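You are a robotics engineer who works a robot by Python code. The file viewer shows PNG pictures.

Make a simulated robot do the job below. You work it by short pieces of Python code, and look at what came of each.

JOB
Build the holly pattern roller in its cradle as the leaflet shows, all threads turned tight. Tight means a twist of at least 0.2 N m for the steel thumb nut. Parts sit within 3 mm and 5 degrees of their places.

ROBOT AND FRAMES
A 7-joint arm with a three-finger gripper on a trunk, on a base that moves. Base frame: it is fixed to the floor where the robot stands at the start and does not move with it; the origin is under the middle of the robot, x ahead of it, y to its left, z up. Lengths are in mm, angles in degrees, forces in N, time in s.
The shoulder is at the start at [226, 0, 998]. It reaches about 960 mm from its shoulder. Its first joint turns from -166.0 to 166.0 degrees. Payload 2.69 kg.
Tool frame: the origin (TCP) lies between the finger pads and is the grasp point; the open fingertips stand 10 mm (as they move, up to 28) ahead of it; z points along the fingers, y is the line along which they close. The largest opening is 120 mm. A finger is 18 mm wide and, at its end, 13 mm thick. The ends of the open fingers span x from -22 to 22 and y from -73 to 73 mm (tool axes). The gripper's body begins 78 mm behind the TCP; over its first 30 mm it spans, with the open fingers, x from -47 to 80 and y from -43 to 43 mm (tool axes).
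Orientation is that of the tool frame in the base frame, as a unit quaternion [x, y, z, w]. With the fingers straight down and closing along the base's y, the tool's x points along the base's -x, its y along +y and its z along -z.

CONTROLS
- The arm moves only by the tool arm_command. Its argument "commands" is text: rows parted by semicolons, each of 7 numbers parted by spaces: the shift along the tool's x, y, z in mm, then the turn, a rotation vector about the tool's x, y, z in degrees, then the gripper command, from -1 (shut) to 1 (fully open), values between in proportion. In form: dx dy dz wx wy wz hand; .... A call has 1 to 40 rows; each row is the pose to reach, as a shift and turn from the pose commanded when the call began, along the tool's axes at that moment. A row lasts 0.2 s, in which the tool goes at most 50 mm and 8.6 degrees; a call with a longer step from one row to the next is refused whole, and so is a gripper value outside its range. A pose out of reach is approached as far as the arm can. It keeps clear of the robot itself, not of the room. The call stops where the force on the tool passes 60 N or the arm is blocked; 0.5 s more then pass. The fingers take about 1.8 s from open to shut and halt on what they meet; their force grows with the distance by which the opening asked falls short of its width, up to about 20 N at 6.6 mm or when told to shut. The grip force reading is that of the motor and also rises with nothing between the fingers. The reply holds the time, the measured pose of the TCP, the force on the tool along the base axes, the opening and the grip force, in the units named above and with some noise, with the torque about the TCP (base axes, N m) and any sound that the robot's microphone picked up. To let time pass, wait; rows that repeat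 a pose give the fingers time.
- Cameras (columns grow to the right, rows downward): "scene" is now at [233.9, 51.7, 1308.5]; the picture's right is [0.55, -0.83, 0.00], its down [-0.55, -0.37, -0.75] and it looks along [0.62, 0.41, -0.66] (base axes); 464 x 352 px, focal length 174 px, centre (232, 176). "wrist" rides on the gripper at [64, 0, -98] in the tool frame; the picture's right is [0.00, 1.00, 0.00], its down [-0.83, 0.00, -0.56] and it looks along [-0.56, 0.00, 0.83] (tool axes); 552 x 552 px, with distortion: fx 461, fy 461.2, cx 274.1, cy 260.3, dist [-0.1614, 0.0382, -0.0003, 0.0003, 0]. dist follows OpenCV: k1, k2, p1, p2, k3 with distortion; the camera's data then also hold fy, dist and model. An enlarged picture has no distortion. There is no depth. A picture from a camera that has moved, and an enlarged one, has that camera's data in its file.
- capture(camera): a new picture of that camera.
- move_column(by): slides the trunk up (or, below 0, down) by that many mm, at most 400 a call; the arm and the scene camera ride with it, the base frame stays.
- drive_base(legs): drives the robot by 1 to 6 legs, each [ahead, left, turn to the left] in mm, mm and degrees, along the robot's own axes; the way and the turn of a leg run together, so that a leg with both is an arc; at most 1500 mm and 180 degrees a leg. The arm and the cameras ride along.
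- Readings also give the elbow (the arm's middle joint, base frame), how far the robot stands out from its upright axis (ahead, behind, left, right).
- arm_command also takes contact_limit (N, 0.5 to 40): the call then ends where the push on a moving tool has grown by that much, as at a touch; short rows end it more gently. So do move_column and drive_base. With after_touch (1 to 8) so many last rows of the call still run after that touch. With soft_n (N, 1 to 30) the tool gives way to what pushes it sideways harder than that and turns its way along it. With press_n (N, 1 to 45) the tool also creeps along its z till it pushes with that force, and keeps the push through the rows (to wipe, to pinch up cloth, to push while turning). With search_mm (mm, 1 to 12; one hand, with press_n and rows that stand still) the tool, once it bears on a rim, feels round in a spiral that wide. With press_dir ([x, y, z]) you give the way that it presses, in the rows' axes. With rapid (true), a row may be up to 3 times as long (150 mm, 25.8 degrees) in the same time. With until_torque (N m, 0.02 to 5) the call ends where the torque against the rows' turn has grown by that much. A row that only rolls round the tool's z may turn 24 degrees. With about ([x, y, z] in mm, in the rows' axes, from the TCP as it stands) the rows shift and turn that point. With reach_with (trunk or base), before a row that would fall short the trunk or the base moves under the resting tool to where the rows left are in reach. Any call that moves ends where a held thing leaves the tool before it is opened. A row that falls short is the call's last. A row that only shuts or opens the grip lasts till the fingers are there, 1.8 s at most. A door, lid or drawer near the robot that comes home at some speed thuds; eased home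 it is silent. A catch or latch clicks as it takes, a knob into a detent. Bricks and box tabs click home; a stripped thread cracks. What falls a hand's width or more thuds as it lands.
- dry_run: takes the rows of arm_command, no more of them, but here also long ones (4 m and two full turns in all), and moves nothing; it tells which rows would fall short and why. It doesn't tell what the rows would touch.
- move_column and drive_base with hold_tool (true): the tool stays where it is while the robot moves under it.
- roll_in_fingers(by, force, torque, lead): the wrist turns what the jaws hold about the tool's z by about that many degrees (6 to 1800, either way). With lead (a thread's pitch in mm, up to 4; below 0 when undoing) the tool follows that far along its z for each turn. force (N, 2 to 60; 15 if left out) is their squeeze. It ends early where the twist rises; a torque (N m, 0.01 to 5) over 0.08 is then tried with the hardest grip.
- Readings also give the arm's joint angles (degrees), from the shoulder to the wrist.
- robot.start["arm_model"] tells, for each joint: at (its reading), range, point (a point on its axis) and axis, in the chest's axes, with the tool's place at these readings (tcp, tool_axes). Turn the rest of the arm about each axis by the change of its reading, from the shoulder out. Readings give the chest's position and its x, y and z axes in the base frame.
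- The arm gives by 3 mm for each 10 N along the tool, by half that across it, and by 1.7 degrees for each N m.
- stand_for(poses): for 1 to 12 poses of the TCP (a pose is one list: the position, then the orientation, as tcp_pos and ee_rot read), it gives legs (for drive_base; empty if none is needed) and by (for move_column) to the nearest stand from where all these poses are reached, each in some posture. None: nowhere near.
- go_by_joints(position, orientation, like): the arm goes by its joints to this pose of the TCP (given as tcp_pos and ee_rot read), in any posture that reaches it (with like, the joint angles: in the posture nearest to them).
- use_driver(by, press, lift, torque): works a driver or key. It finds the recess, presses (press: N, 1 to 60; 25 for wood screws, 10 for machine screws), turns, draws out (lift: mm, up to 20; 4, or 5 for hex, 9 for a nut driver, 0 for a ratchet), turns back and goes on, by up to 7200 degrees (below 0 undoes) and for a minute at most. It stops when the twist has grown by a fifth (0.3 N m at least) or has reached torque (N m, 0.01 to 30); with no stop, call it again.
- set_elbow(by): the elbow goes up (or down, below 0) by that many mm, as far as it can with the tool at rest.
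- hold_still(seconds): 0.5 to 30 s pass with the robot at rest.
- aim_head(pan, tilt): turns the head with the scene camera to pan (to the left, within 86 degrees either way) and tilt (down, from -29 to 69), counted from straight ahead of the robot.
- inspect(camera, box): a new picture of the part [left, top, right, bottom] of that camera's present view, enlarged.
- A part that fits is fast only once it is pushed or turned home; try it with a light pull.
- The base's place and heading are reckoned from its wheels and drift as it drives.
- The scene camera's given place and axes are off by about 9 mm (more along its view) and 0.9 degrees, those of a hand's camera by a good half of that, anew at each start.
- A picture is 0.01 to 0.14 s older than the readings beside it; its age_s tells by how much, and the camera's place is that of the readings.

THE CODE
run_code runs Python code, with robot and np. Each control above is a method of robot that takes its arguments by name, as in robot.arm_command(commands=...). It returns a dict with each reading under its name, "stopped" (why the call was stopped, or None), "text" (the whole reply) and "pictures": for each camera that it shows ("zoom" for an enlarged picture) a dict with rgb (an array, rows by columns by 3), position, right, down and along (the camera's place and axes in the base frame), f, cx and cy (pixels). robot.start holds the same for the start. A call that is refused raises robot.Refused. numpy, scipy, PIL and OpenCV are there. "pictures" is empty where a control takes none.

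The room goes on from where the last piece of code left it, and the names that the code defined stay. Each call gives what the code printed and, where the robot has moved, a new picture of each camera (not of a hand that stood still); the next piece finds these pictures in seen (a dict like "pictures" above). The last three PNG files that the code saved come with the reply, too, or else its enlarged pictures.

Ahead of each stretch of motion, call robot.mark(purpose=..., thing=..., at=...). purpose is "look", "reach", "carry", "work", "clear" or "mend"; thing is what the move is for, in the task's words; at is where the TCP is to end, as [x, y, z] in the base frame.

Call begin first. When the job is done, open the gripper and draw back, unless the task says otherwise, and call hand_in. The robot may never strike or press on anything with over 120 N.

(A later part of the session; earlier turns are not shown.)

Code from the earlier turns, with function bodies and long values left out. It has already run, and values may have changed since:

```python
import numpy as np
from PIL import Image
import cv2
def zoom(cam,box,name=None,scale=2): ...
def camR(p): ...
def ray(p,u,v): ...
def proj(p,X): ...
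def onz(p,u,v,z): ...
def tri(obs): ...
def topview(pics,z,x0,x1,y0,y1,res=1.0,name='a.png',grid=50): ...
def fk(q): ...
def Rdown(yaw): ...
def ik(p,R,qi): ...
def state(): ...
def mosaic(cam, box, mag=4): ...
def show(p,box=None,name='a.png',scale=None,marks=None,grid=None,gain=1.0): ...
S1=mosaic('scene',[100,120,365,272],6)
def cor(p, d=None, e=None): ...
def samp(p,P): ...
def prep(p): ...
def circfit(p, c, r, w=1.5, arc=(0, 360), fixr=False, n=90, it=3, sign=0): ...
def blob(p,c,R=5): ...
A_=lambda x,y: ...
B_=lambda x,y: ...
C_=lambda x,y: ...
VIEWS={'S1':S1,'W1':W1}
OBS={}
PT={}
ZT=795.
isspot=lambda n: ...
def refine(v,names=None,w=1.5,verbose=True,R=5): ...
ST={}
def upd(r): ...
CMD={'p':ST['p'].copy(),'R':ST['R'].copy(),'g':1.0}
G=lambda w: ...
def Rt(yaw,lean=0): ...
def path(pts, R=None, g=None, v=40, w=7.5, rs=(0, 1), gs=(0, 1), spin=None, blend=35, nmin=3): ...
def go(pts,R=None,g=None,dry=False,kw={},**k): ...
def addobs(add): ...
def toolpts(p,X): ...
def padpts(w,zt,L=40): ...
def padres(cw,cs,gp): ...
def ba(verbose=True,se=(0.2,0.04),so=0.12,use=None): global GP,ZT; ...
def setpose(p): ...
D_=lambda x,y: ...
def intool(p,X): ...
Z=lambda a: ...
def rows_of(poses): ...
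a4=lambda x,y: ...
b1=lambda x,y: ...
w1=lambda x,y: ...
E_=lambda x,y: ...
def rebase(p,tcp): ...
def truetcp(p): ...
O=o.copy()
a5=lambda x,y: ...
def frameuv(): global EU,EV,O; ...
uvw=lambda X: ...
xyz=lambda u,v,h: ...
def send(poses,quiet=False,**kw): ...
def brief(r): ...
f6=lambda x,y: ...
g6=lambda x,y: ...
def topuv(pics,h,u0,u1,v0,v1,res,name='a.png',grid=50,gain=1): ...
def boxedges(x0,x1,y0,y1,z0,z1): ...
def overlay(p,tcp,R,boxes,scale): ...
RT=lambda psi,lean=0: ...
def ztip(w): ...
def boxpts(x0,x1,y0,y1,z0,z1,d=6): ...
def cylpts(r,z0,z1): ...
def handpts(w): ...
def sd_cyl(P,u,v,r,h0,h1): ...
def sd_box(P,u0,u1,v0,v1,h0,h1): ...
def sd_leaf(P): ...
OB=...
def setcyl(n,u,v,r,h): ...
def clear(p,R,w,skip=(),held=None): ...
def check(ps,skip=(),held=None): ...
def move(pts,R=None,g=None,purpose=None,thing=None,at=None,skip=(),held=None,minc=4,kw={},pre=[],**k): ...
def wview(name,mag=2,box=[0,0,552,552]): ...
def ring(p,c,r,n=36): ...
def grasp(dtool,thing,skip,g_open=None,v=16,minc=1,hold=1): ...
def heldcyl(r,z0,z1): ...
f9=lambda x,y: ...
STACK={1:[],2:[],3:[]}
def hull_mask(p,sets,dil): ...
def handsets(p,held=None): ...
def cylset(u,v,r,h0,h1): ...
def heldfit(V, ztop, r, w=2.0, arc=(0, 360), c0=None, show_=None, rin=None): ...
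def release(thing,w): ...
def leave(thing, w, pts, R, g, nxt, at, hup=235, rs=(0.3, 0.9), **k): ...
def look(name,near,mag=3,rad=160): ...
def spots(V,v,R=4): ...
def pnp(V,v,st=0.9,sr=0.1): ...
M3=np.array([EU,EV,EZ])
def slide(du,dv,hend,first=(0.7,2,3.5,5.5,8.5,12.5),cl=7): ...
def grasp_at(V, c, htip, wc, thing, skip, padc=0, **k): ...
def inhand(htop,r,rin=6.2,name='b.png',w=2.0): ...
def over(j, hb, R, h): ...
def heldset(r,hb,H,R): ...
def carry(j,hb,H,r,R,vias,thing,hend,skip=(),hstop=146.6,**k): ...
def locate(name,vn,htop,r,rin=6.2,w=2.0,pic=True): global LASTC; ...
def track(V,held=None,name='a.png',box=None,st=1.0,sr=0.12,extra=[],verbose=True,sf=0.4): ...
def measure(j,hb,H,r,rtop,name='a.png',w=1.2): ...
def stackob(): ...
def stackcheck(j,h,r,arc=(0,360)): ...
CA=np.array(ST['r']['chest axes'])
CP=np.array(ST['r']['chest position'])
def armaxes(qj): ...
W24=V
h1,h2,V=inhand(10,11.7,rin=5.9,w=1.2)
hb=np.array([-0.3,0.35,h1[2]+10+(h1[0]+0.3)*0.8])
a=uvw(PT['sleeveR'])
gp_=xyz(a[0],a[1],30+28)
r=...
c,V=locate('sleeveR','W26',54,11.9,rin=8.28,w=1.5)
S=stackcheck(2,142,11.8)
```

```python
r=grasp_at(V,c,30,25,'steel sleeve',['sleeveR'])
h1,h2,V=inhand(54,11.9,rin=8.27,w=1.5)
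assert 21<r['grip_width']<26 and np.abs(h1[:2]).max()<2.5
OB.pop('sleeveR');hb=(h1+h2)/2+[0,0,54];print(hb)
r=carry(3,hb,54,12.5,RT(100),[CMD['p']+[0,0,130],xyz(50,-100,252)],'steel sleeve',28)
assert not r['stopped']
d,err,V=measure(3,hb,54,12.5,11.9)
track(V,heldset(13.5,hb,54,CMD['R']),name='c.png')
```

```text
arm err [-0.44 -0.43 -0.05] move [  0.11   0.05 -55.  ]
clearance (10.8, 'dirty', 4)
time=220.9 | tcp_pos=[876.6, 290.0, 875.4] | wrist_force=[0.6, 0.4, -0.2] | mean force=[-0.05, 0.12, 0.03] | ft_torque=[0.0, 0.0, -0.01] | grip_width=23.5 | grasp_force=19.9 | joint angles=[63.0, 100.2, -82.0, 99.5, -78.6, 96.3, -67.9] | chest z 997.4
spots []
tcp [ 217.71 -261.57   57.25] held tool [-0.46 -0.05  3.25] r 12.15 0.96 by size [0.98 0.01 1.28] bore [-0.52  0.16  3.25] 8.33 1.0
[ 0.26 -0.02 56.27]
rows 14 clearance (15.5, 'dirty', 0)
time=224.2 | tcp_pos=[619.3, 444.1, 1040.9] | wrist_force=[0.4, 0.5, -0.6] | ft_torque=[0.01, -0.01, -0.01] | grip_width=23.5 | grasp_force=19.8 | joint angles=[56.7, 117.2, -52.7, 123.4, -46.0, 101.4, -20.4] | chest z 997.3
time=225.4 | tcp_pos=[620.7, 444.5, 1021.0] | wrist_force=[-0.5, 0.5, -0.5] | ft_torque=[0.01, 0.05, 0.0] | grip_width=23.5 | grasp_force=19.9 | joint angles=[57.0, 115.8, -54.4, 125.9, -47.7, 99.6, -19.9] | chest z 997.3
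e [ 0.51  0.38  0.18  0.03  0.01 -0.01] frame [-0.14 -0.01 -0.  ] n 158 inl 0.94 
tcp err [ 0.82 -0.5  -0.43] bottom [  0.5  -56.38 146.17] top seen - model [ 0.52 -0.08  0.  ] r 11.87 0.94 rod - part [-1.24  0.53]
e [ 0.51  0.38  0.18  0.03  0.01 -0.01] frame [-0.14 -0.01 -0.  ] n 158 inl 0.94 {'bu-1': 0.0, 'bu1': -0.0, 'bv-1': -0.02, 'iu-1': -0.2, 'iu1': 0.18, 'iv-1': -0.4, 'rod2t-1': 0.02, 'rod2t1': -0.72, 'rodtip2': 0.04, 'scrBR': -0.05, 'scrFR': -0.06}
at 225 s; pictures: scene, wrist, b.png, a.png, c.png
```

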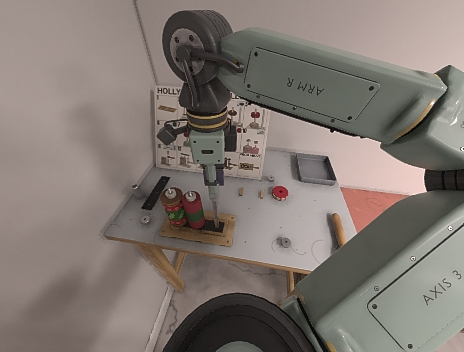

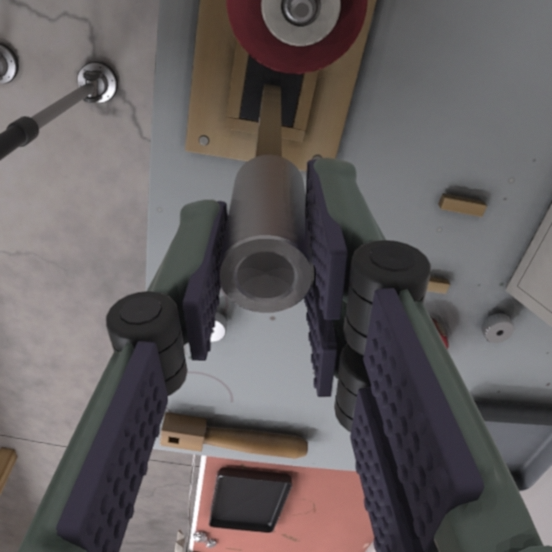

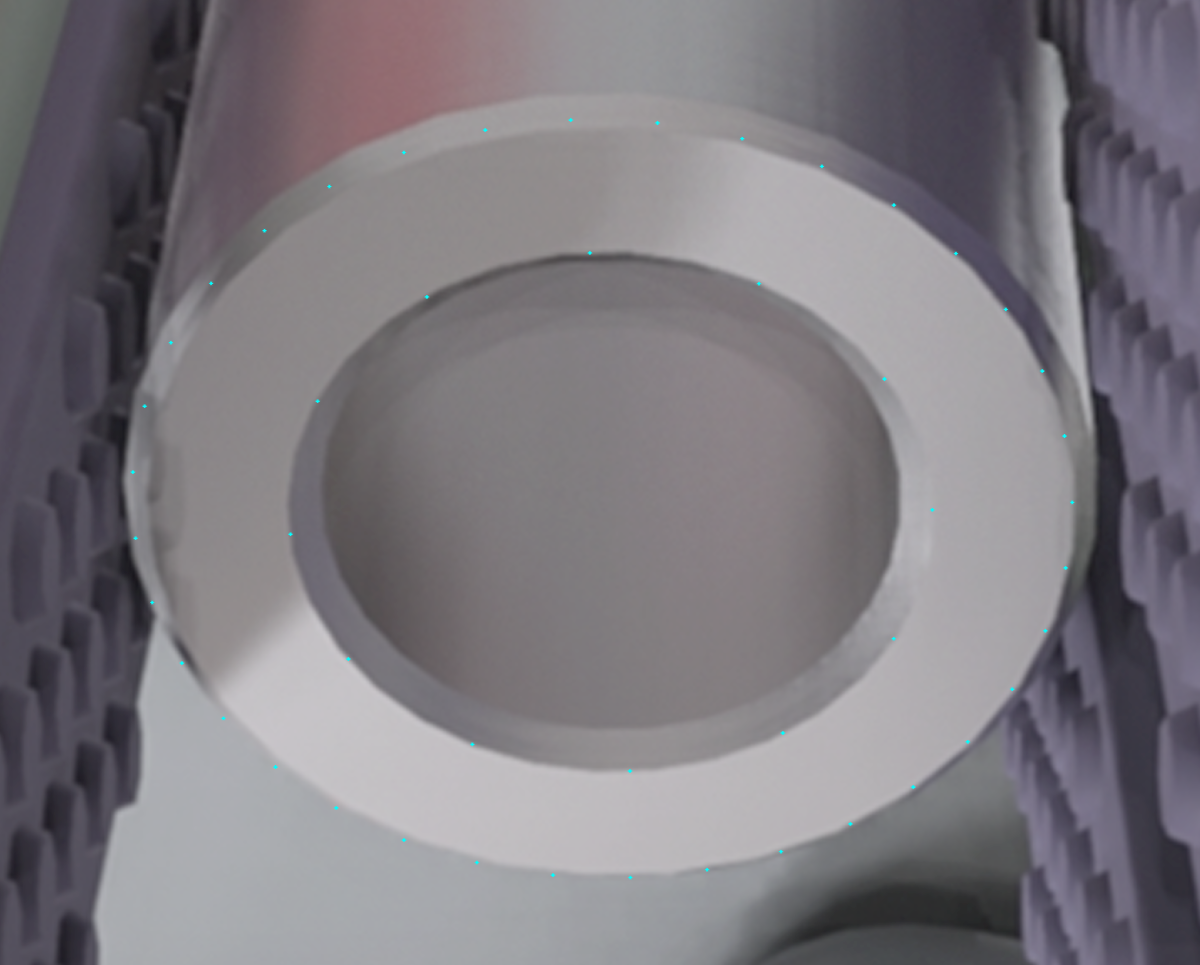

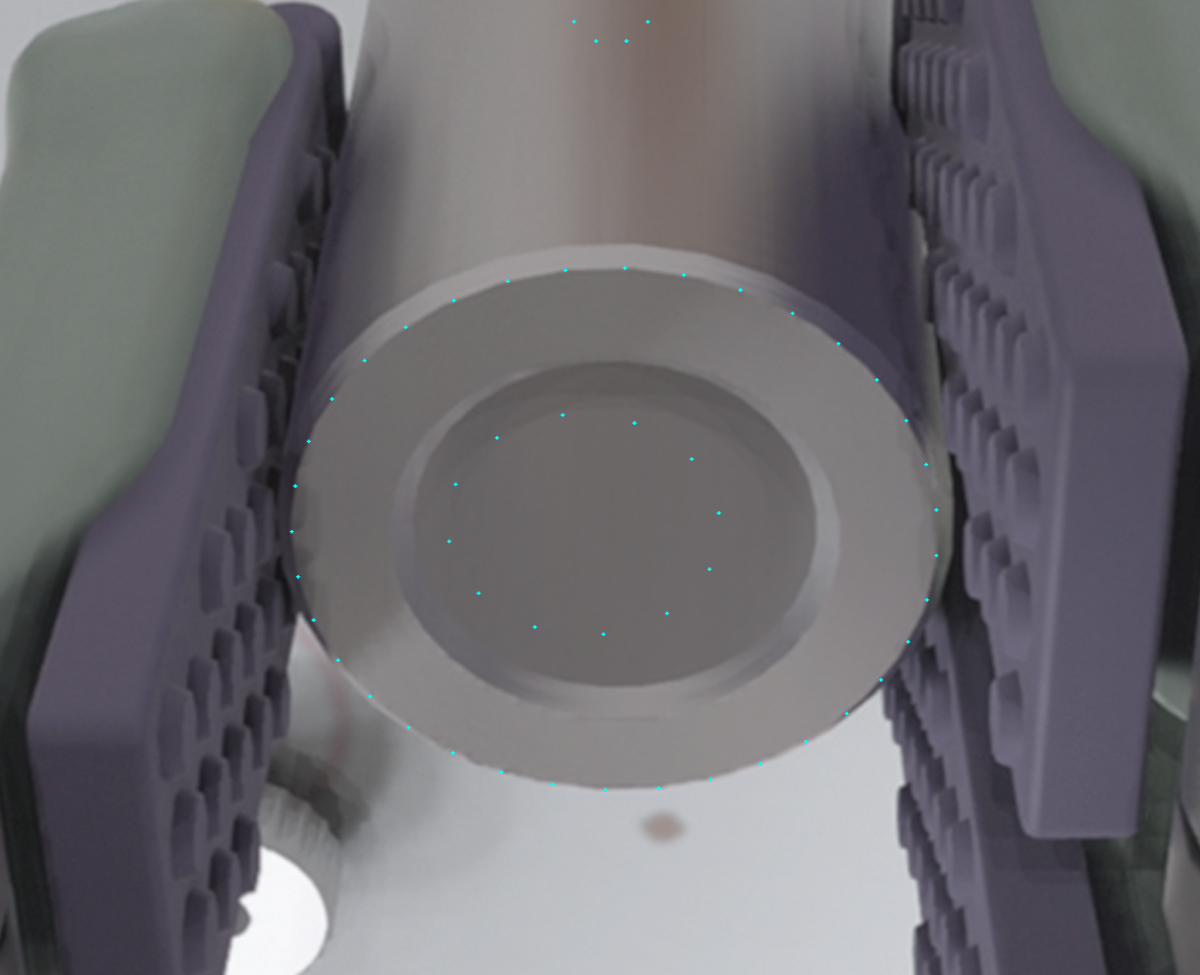

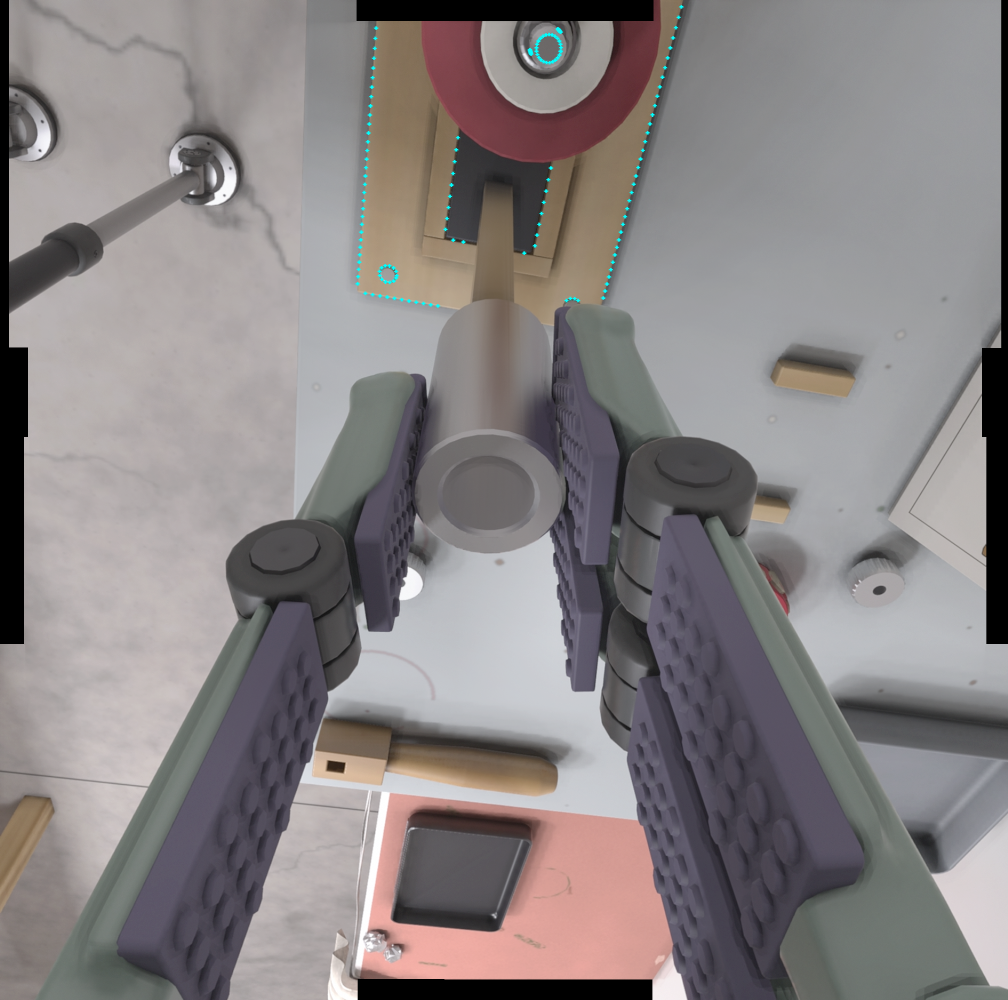

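```python
dd=d+0.4*err[:2];r=slide(dd[0],dd[1],86);print(uvw(CMD['p']))
for v,nm in(('W16','a.png'),('W15','b.png')):
    p=VIEWS[v];uv=proj(cor(p),[xyz(u,v_,h) for u in(-60,120) for v_ in(-430,-385) for h in(0,26)]);box=[*uv.min(0).astype(int),*uv.max(0).astype(int)];print(v,box);show(p,box,nm,1.1,grid=50,gain=1.3)
```

```text
time=231.3 | tcp_pos=[619.4, 444.2, 903.9] | wrist_force=[-0.7, 0.8, -0.3] | ft_torque=[0.02, 0.0, 0.02] | grip_width=23.5 | grasp_force=19.3 | joint angles=[55.4, 106.5, -67.8, 138.3, -62.5, 91.7, -14.1] | chest z 997.6
[ -0.92 -55.85  86.  ]
W16 [np.int64(441), np.int64(853), np.int64(1727), np.int64(1188)]
W15 [np.int64(262), np.int64(1263), np.int64(1278), np.int64(1528)]
at 231 s; pictures: scene, wrist, a.png, b.png
```

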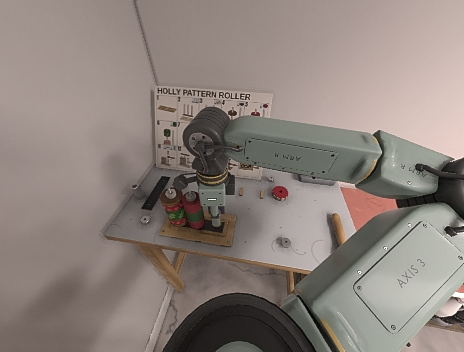

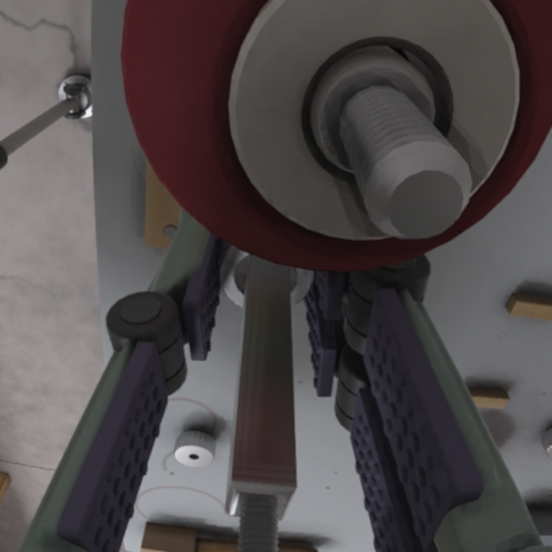

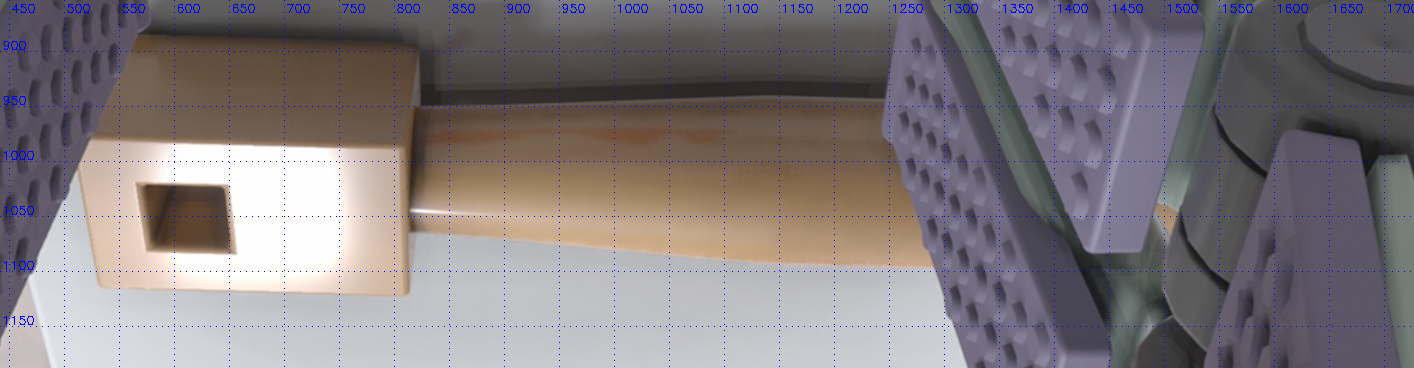

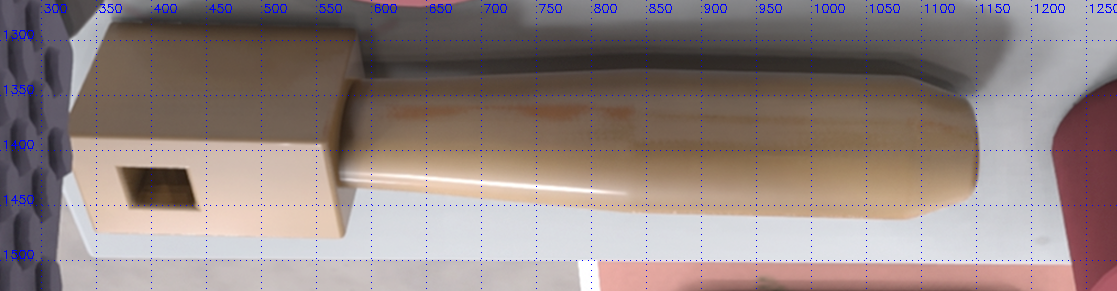

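```python
q16=cor(VIEWS['W16']);q15=cor(VIEWS['W15'])
p16=lambda x,y:(441+x/1.1,853+y/1.1);p15=lambda x,y:(262+x/1.1,1263+y/1.1)
for n,a_,b_ in [('nr',(401,147),(323,143)),('fr',(406,294),(342,238)),('fl',(98,287),(97,233)),('h1',(136,182),(116,166)),('h2',(230,184),(189,168)),('h3',(237,254),(200,211)),('h4',(145,252),(129,209))]:
    print(n,uvw(onz(q16,*p16(*a_),ZT+24)),uvw(onz(q15,*p15(*b_),ZT+24)),uvw(tri([(q16,*p16(*a_)),(q15,*p15(*b_))])[0]))
print('tip',uvw(onz(q15,*p15(978,145),ZT+12)),'neck',uvw(onz(q15,*p15(348,133),ZT+12)))
for x,y0,y1 in[(640,68,212),(900,75,219)]:print('dia',np.linalg.norm(ray(q15,*p15(x,y0))[1]-ray(q15,*p15(x,y1))[1])*np.linalg.norm(onz(q15,*p15(x,(y0+y1)/2),ZT+12)-q15['position']))
qn=np.array(ST['r']['joint angles'])
for ps_ in(180,0):
    qi=np.array([105,103,-70,125,-68,96,-62-(ps_-90)]);print(ps_,ik((xyz(-35,-405,90)-CP)@CA.T,CA@RT(ps_),qi))
```

```text
nr [  -9.42 -391.9    24.  ] [  -9.38 -391.37   24.  ] [  -9.59 -392.32   23.39]
fr [ -10.1  -418.25   24.  ] [ -10.28 -418.14   24.  ] [ -10.16 -418.08   24.1 ]
fl [ -53.3  -417.24   24.  ] [ -52.9  -417.08   24.  ] [ -53.4  -417.82   23.48]
h1 [ -45.09 -398.09   24.  ] [ -45.09 -397.9    24.  ] [ -45.21 -398.25   23.77]
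h2 [ -32.58 -398.35   24.  ] [ -32.94 -398.33   24.  ] [ -32.62 -397.98   24.32]
h3 [ -33.05 -410.88   24.  ] [ -33.55 -410.44   24.  ] [ -33.3  -410.64   24.03]
h4 [ -45.72 -410.6    24.  ] [ -45.68 -409.98   24.  ] [ -46.1  -411.21   23.25]
tip [ 101.15 -407.77   12.  ] neck [ -10.02 -405.35   12.  ]
dia 23.854201910005383
dia 23.87768858282421
180 (array([ 112.04,  100.41,  -69.88,  127.75,  -69.25,   99.03, -161.49]), np.float64(5.6934292967015685e-05))
0 (array([112.02, 100.41, -69.89, 127.73, -69.25,  99.03,  18.52]), np.float64(5.685085308850568e-05))
at 231 s; pictures: none, as the robot has not moved
```

```python
OB.pop('handle');OB['handle']=lambda P:sd_box(P,-54,-9,-418.5,-391,0,24);OB['hgrip']=lambda P:sd_box(P,-9,102,-420,-393,0,24)
gp_=xyz(-34.1,-404.6,5+28)
r=leave('steel sleeve',37,[xyz(-20,-200,215),gp_+[0,0,120],gp_+[0,0,55]],RT(178.5),G(42),'wooden handle',gp_,hup=228,rs=(0.25,0.9),minc=4)
STACK[3].append((12.5,10,64));stackob()
V=wview('W27',3);spots(V,'W27');pnp(V,'W27');q=cor(V)
topuv([q],24,-65,5,-440,-370,0.08,'a.png',5,gain=1.2);
S=stackcheck(3,64,12);show(S,None,'c.png',2);
```

```text
time=232.1 | tcp_pos=[619.3, 444.2, 904.0] | wrist_force=[0.1, 0.2, 0.6] | mean force=[0.42, 0.17, -0.03] | ft_torque=[-0.01, -0.01, 0.01] | grip_width=36.7 | grasp_force=0.1 | joint angles=[55.4, 106.5, -67.8, 138.2, -62.5, 91.7, -14.1] | chest z 997.6
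rows 19 clearance (8.0, 't3', 0)
time=236.2 | tcp_pos=[659.3, 96.3, 906.0] | wrist_force=[-1.0, -0.1, 0.9] | ft_torque=[0.02, 0.0, 0.03] | grip_width=40.8 | grasp_force=0.1 | joint angles=[110.9, 97.9, -69.4, 127.7, -70.8, 101.3, -158.9] | chest z 998.2
spots [('s19', [-0.0, 0.5])]
e [-0.29 -0.08  0.16 -0.    0.02  0.  ]
top of stack 3 h 64.8 expected 64 11.9 0.9
at 236 s; pictures: scene, wrist, a.png, c.png
```

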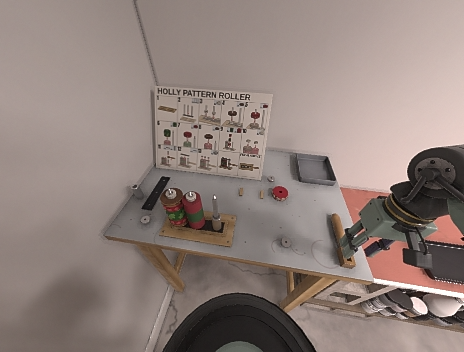

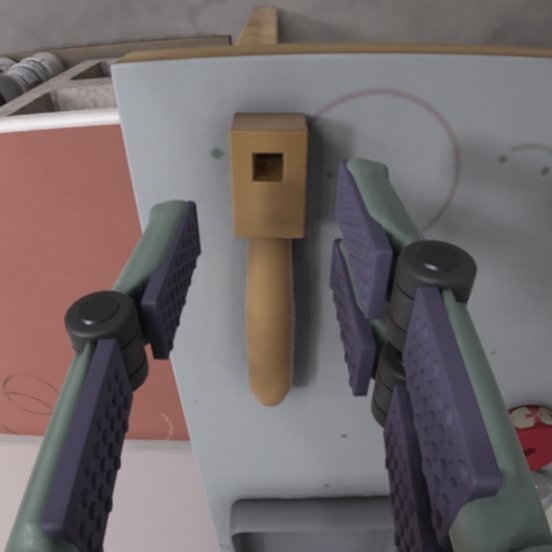

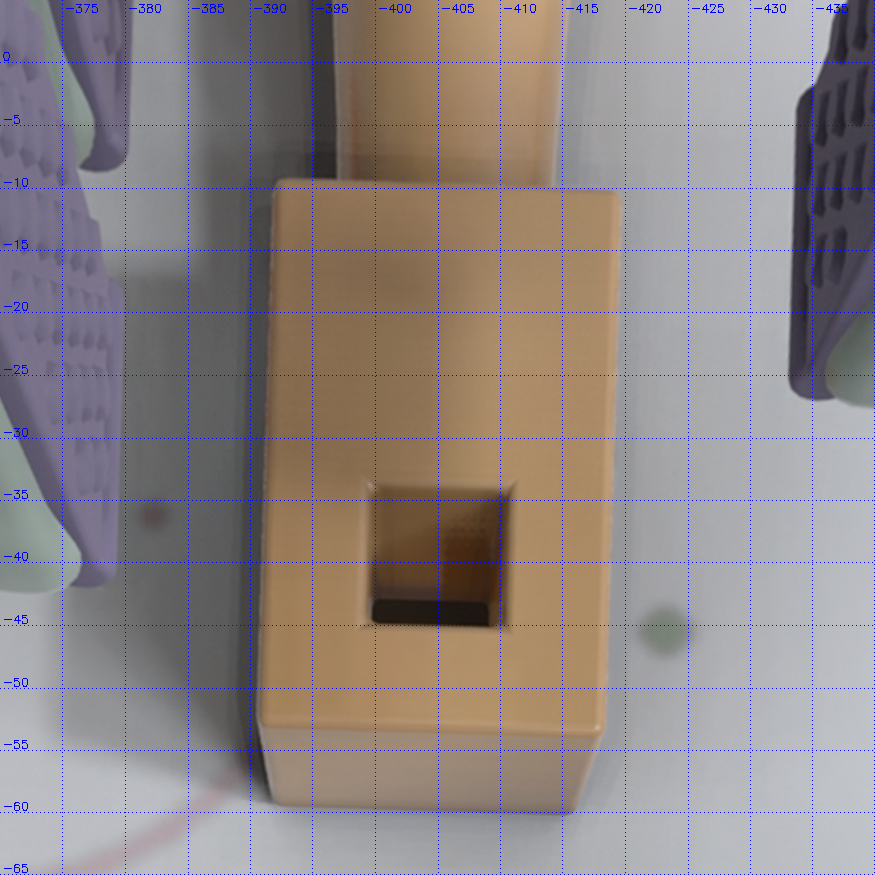

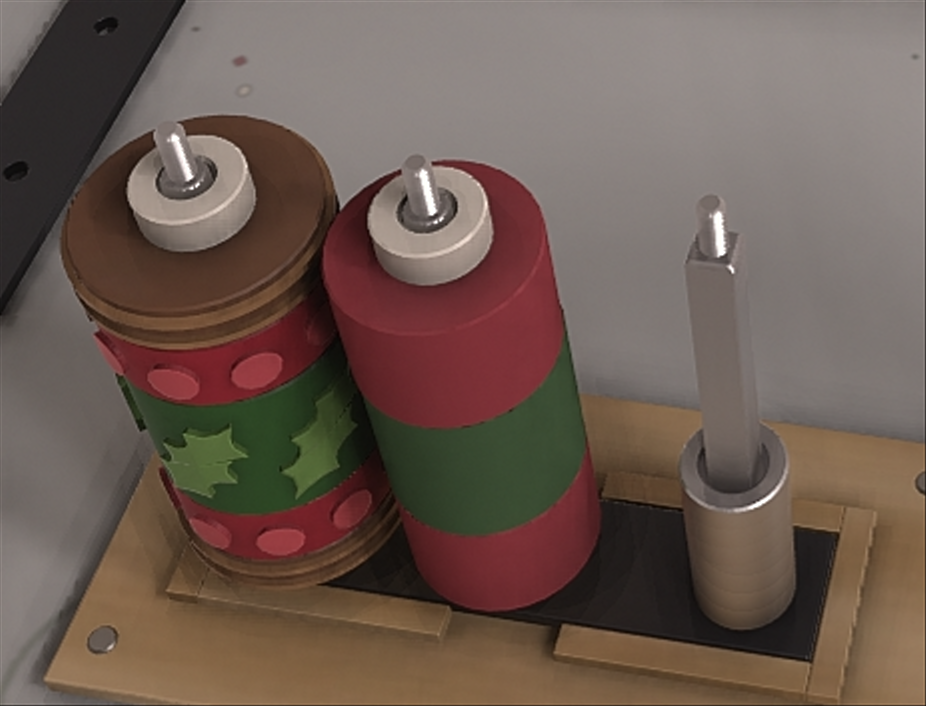

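```python
err=truetcp(V)[0]-CMD['p'];tgt=xyz(-34.4,-405.3,5+28)-0.35*err;Rg=RT(178.1)
ps=path([tgt],Rg,v=16);print(check(ps,['handle','hgrip']))
robot.mark(purpose='reach',thing='wooden handle',at=tgt.round(1).tolist())
r=send(ps+[(tgt,Rg,ps[-1][2]),(tgt,Rg,-1)])
V=wview(None,3,[60,30,490,460]);VIEWS['tmp']=V
for k_ in [k_ for k_ in OBS if k_[0]=='tmp']:OBS.pop(k_)
spots(V,'tmp');pnp(V,'tmp');VIEWS.pop('tmp');t,R=truetcp(V);print(uvw(t))
def toolview(V,z,x0,x1,y0,y1,res,name='a.png',grid=5,gain=1.3):
    t,R=truetcp(V);q=cor(V);X,Y=np.meshgrid(np.arange(x1,x0,-res),np.arange(y0,y1,res),indexing='ij')
    P=t+np.stack([X,Y,0*X+z],-1)@R.T;out=samp(q,P);out=np.clip(255*(np.clip(out,0,255)/255.)**(1/gain),0,255).astype(np.uint8).copy()
    for g in np.arange(np.ceil(x0/grid)*grid,x1,grid):
        r_=min(int(round((x1-g)/res)),out.shape[0]-1);out[r_,::6]=(0,0,255);cv2.putText(out,str(int(g)),(2,r_-2),0,0.4,(0,0,255),1)
    for g in np.arange(np.ceil(y0/grid)*grid,y1,grid):
        c_=min(int(round((g-y0)/res)),out.shape[1]-1);out[::6,c_]=(0,0,255);cv2.putText(out,str(int(g)),(c_+2,12),0,0.4,(0,0,255),1)
    Image.fromarray(out).save(name)
zh=uvw(t)[2]-24;print(zh);toolview(V,zh,-30,25,-25,25,0.055)
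```

```text
(103.9, 'nutF', 4)
time=238.2 | tcp_pos=[659.4, 96.5, 851.9] | wrist_force=[0.2, 0.8, 0.3] | mean force=[0.17, 0.12, -0.1] | ft_torque=[0.0, 0.02, 0.0] | grip_width=27.8 | grasp_force=19.9 | joint angles=[111.4, 94.0, -76.3, 130.7, -78.0, 98.0, -158.5] | chest z 998.2
spots []
[ -34.33 -405.09   32.89]
8.886014543631404
at 238 s; pictures: scene, wrist, a.png
```

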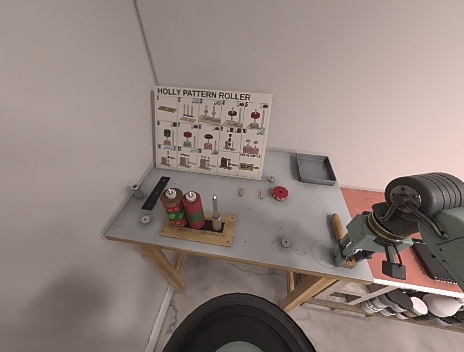

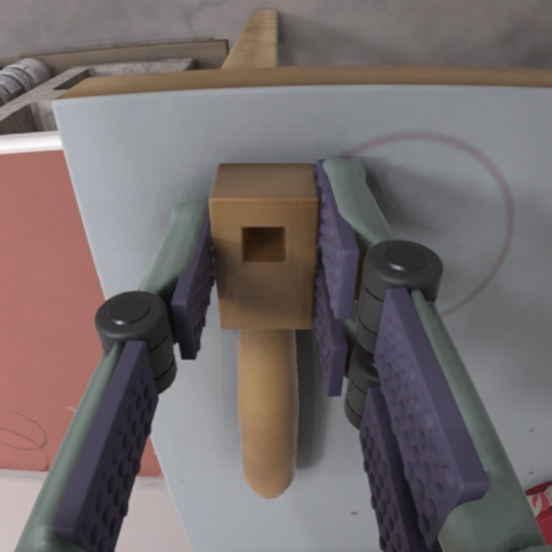

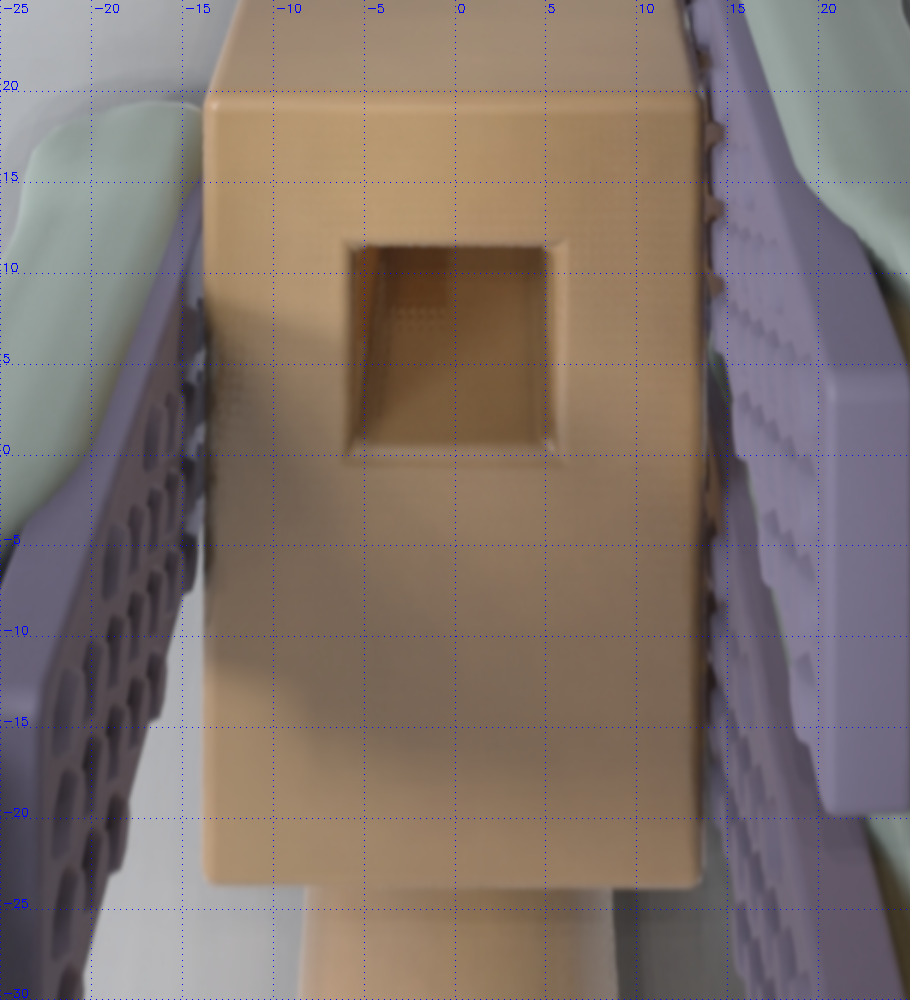

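```python
OB.pop('handle');OB.pop('hgrip');hb=np.array([5.0,-0.1,33.6])
hs=np.vstack([boxpts(-25,19.5,-14,14,9.6,33.6),boxpts(-137,-25,-12,12,9.6,33.6)])
R=RT(90.1);hv=over(3,hb,R,166)
r=move([CMD['p']+[0,0,130],xyz(-10,-200,230),hv+[0,0,30],hv],R,None,'carry','wooden handle',over(3,hb,R,64),skip=['t3'],held=hs,v=45,blend=55,rs=(0.12,0.85))
r=go([over(3,hb,R,146.6)],v=7,kw=dict(contact_limit=4))
V=wview(None,3);track(V,hs,name='c.png');t,R=truetcp(V);print('err',M3@(t-CMD['p']),'bottom',uvw(t+R@hb),'rod',V['rod'][3],'yaw',np.degrees(np.arctan2(*(M3@R[:,0])[1::-1])),'tilt',M3@R[:,2]*57.3)
toolview(V,9.6,-30,25,-25,25,0.055)
zoom('scene',[195,175,272,234],'b.png',2);
```

```text
rows 19 clearance (40.8, 'st2_3', 18)
Traceback (most recent call last):
  File "code87", line 5, in <module>
    r=move([CMD['p']+[0,0,130],xyz(-10,-200,230),hv+[0,0,30],hv],R,None,'carry','wooden handle',over(3,hb,R,64),skip=['t3'],held=hs,v=45,blend=55,rs=(0.12,0.85))
  File "code40", line 17, in move
    if 'every row is in reach' not in t:raise RuntimeError(t)
                                        ^^^^^^^^^^^^^^^^^^^^^
RuntimeError: would fall short: row 12 (row 12: the arm would meet the robot's body; short by 23.0 mm and 5.0 degrees; another posture of the arm reaches the last pose; with reach_with the robot looks for a place from which the rows are in reach)
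at 238 s; pictures: scene, wrist
```

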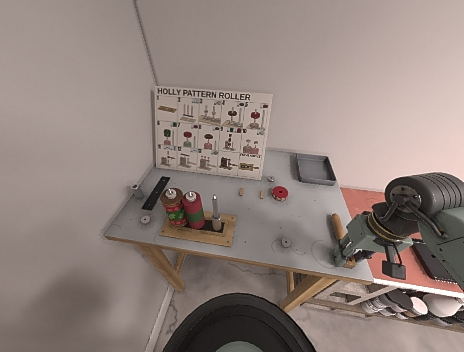

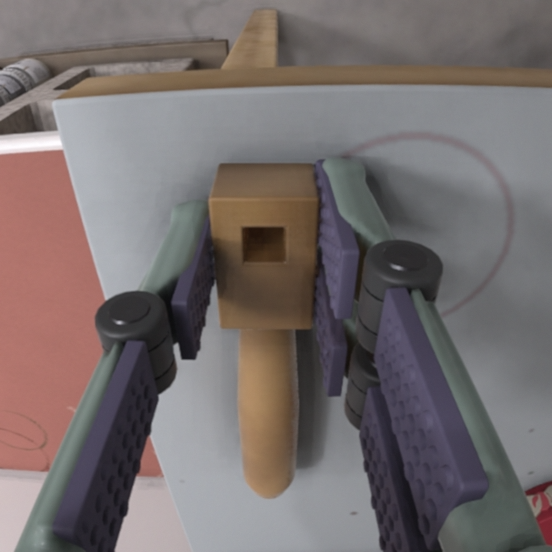

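```python
r=move([CMD['p']+[0,0,110],xyz(45,-260,190),xyz(30,-130,225),hv+[0,0,28],hv],R,None,'carry','wooden handle',over(3,hb,R,64),skip=['t3'],held=hs,v=45,blend=55,rs=(0.12,0.85))
r=go([over(3,hb,R,146.6)],v=7,kw=dict(contact_limit=4))
V=wview(None,3);track(V,hs,name='c.png');t,R=truetcp(V);print('err',M3@(t-CMD['p']),'bottom',uvw(t+R@hb),'rod',V['rod'][3],'yaw',np.degrees(np.arctan2(*(M3@R[:,0])[1::-1])),'tilt',M3@R[:,2]*57.3)
toolview(V,9.6,-30,25,-25,25,0.055)
zoom('scene',[195,175,272,234],'b.png',2);
```

```text
rows 19 clearance (40.8, 'st2_3', 18)
time=242.4 | tcp_pos=[620.7, 439.7, 1017.6] | wrist_force=[0.8, 0.8, -1.1] | ft_torque=[0.05, -0.01, -0.01] | grip_width=27.8 | grasp_force=19.7 | joint angles=[57.6, 114.8, -54.5, 126.9, -48.4, 99.7, -9.8] | chest z 998.2
time=243.8 | tcp_pos=[621.6, 439.7, 1000.0] | wrist_force=[0.9, -0.2, -0.5] | ft_torque=[0.02, 0.07, -0.01] | grip_width=27.8 | grasp_force=20.2 | joint angles=[57.7, 113.7, -56.4, 129.1, -50.2, 97.9, -9.3] | chest z 998.2
e [ 0.39 -0.51  0.04  0.07 -0.02 -0.03] frame [ 0.03 -0.39  0.  ] n 113 inl 0.92 {'bu-1': 0.03, 'bu1': -0.01, 'bv-1': -0.01, 'iu-1': -0.3, 'iu1': 0.1, 'rodtip2': -0.28, 'scrBR': -0.09, 'scrFR': -0.08}
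err [ 0.63  0.11 -0.26] bottom [  0.46 -55.81 146.34] rod [ -0.04 -56.31 158.22] yaw 90.32420036237434 tilt [ -0.13   0.01 -57.3 ]
at 244 s; pictures: scene, wrist, c.png, a.png, b.png
```

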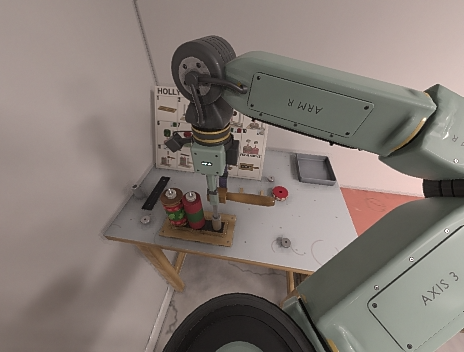

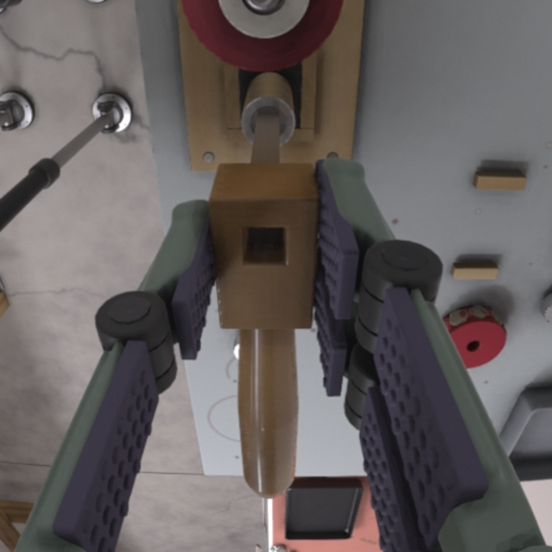

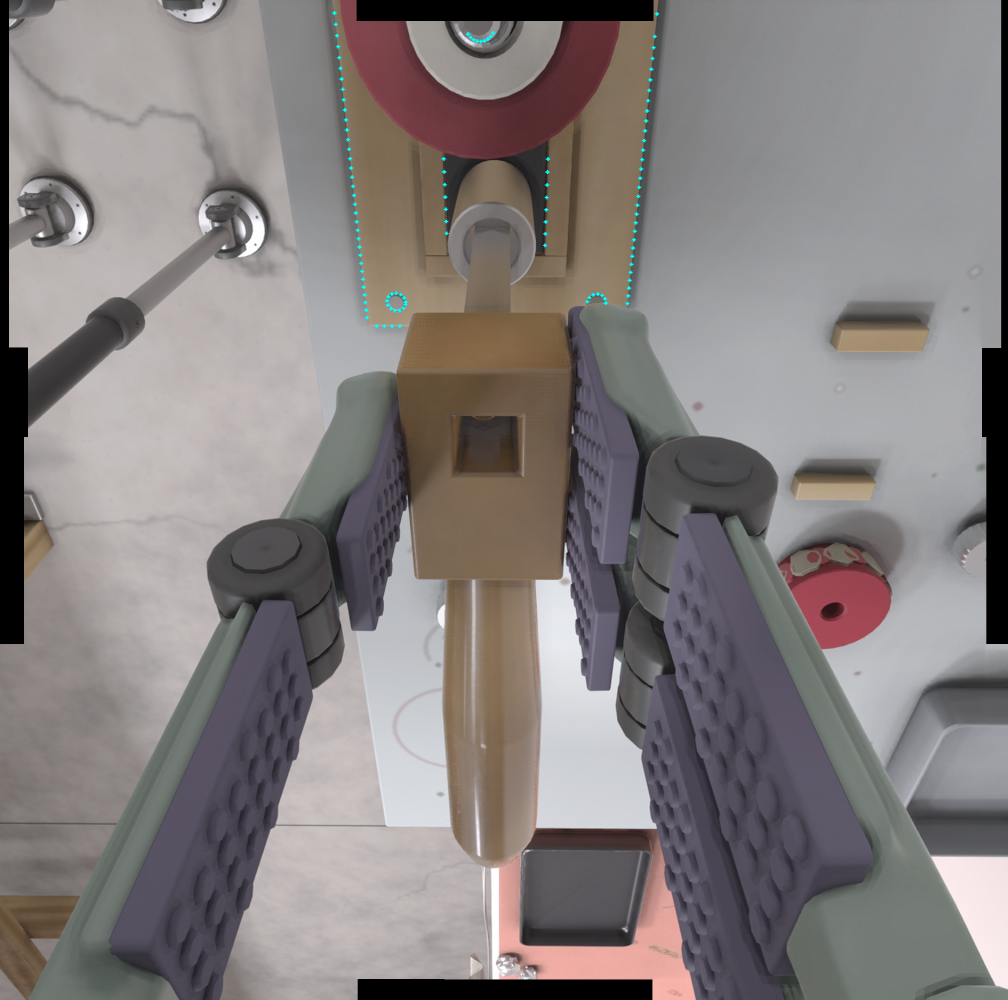

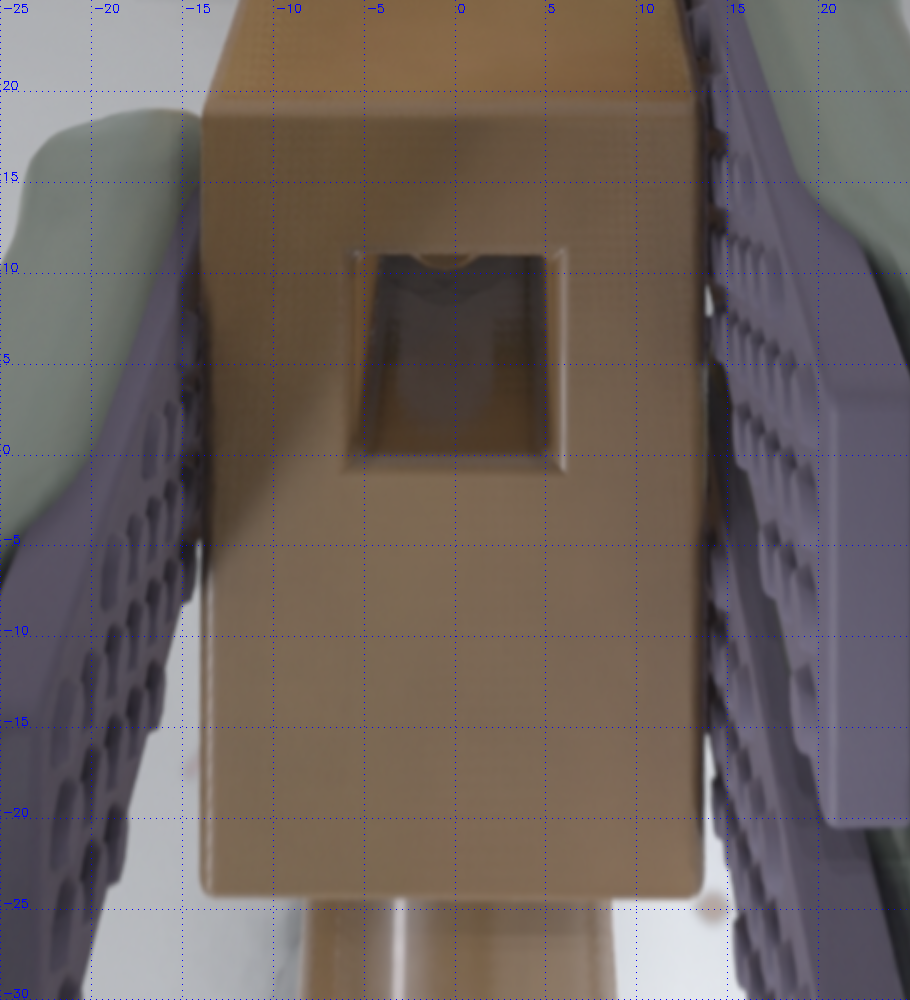

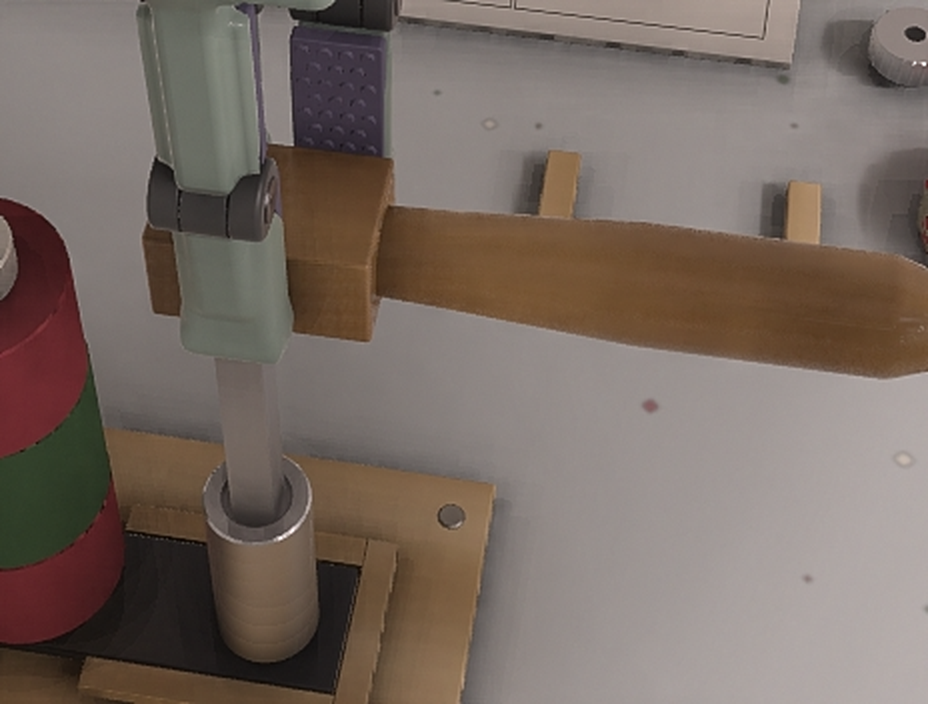

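```python
r=slide(-0.35,-0.1,63.6+hb[2],cl=6);print(uvw(CMD['p']))
zoom('scene',[195,185,272,244],'b.png',2);
q=cor(W24);c=onz(cor(S1),*A_(260,496),ZT+54);c,rf,m,sh=circfit(cor(S1),c,11.9,1.5);print(uvw(c),rf,sh);PT['sleeveL']=c
a=uvw(c);setcyl('sleeveL',a[0],a[1],12.5,54)
for ps_,ln in[(90,15),(90,20),(90,25),(90,30),(90,35),(270,-15),(270,-20),(270,-25)]:
    Rg=RT(ps_,ln);p=xyz(a[0],a[1],38)-Rg[:,2]*12
    print(ps_,ln,[clear(p-Rg[:,2]*z,Rg,38,['sleeveL']) for z in(0,30,60)])
```

```text
time=248.7 | tcp_pos=[621.5, 440.7, 918.4] | wrist_force=[0.1, -0.3, 1.4] | ft_torque=[0.03, 0.0, -0.04] | grip_width=27.8 | grasp_force=20.1 | joint angles=[57.6, 109.4, -66.6, 137.4, -59.8, 90.4, -6.9] | chest z 998.1 stopped in row 21: the force on the tool changed by as much as was asked; the commanded pose now lies on the row's line, as far along as the tool got
[ -0.32 -61.02  98.51]
[ 72.36 231.17  54.  ] 12.539186749636531 0.8555555555555555
90 15 [(-21.5, 'wallL'), (-13.7, 'wallL'), (-6.0, 'wallL')]
90 20 [(-11.0, 'wallL'), (-0.8, 'wallL'), (9.5, 'wallL')]
90 25 [(-0.2, 'wallL'), (12.5, 'wallL'), (25.1, 'wallL')]
90 30 [(4.8, 'wallL'), (19.8, 'wallL'), (34.8, 'wallL')]
90 35 [(4.6, 'wallL'), (21.8, 'wallL'), (39.0, 'wallL')]
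270 -15 [(6.4, 'wallL'), (14.2, 'wallL'), (22.0, 'wallL')]
270 -20 [(5.7, 'wallL'), (15.9, 'wallL'), (26.2, 'wallL')]
270 -25 [(5.1, 'wallL'), (17.8, 'wallL'), (30.5, 'wallL')]
at 249 s; pictures: scene, wrist, b.png
```

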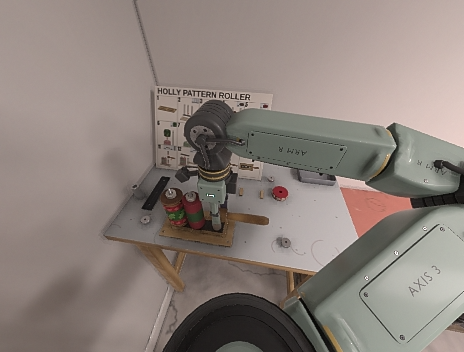

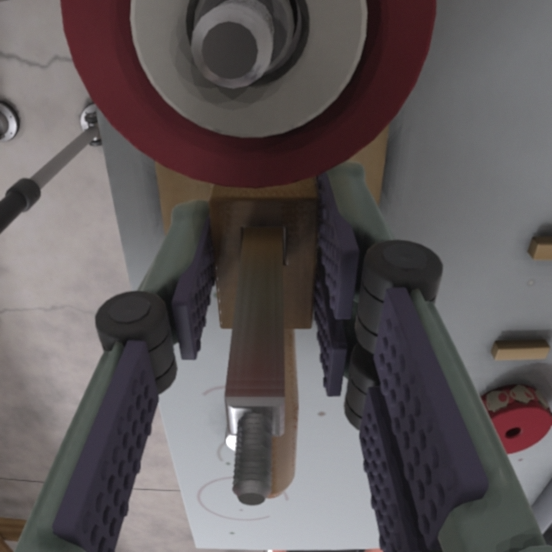

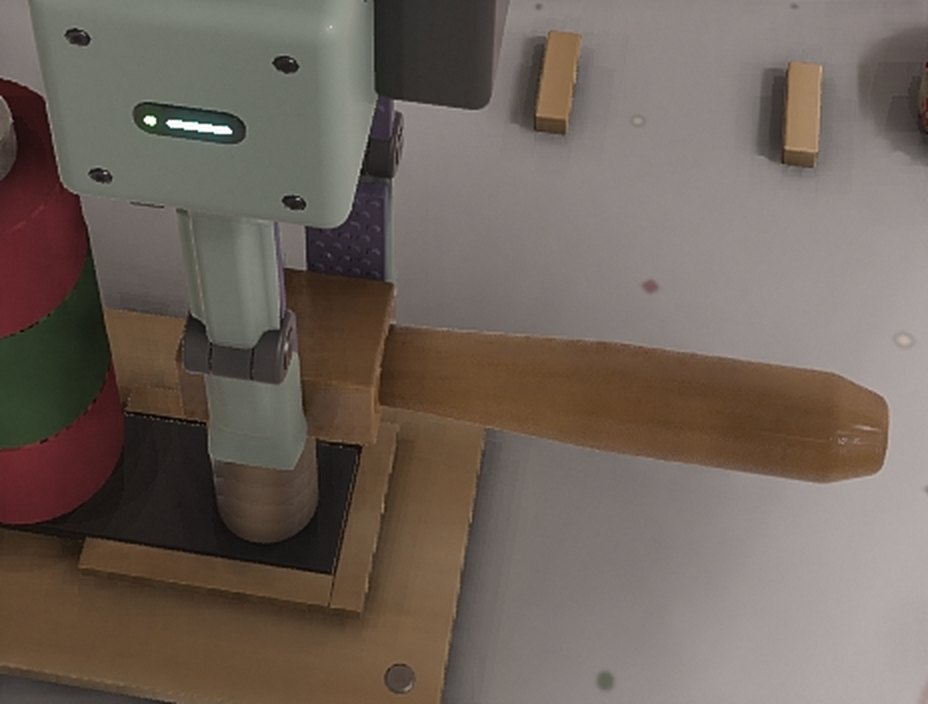

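```python
OB['handle']=lambda P:np.minimum(sd_box(P,-14,14,-86,-41,64,88),sd_box(P,-12,12,-198,-86,64,88))
def perpart(p,R,w,f):
    F,B=handpts(w);return [round(float(f((p+L@R.T-O)@M3.T).min()),1) for L in(F,B)]
for ps_,ln,zc,hc in[(90,30,15,36),(90,32,16,36),(90,35,16,36),(100,33,16,36),(80,33,16,36)]:
    Rg=RT(ps_,ln);p=xyz(a[0],a[1],hc)-Rg[:,2]*zc
    print(ps_,ln,zc,perpart(p,Rg,37,OB['wallL']),clear(p,Rg,37,['sleeveL','wallL']),'low',((p+handpts(37)[0]@Rg.T)[:,2].min()-ZT).round(1))
    hb=(xyz(a[0],a[1],0)-p)@Rg;print('   place',clear(over(3,hb,RT(90,ln),88),RT(90,ln),37,['t3']))
q=cor(S1);print([uvw(onz(q,*A_(*x),ZT)).round(1) for x in[(25,862),(150,700),(250,556),(340,432)]])
show(W24,[1500,400,1890,1100],'a.png',1.4,marks=proj(cor(W24),[xyz(u,263,0) for u in range(60,240,10)]),gain=1.5);
```

```text
90 30 15 [6.2, 12.3] (18.8, 'plate') low 13.7
   place (14.4, 'handle')
90 32 16 [6.8, 17.4] (19.2, 'plate') low 14.1
   place (14.8, 'handle')
90 35 16 [6.9, 24.3] (19.7, 'plate') low 13.5
   place (14.2, 'handle')
100 33 16 [1.6, 17.1] (22.2, 'plate') low 13.9
   place (14.6, 'handle')
80 33 16 [10.4, 17.1] (14.9, 'plate') low 13.9
   place (14.6, 'handle')
[array([-74.7, 262.7,  -0. ]), array([ -0.7, 259.8,  -0. ]), array([ 78.3, 261.7,   0. ]), array([160.7, 261.8,   0. ])]
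at 249 s; pictures: a.png
```

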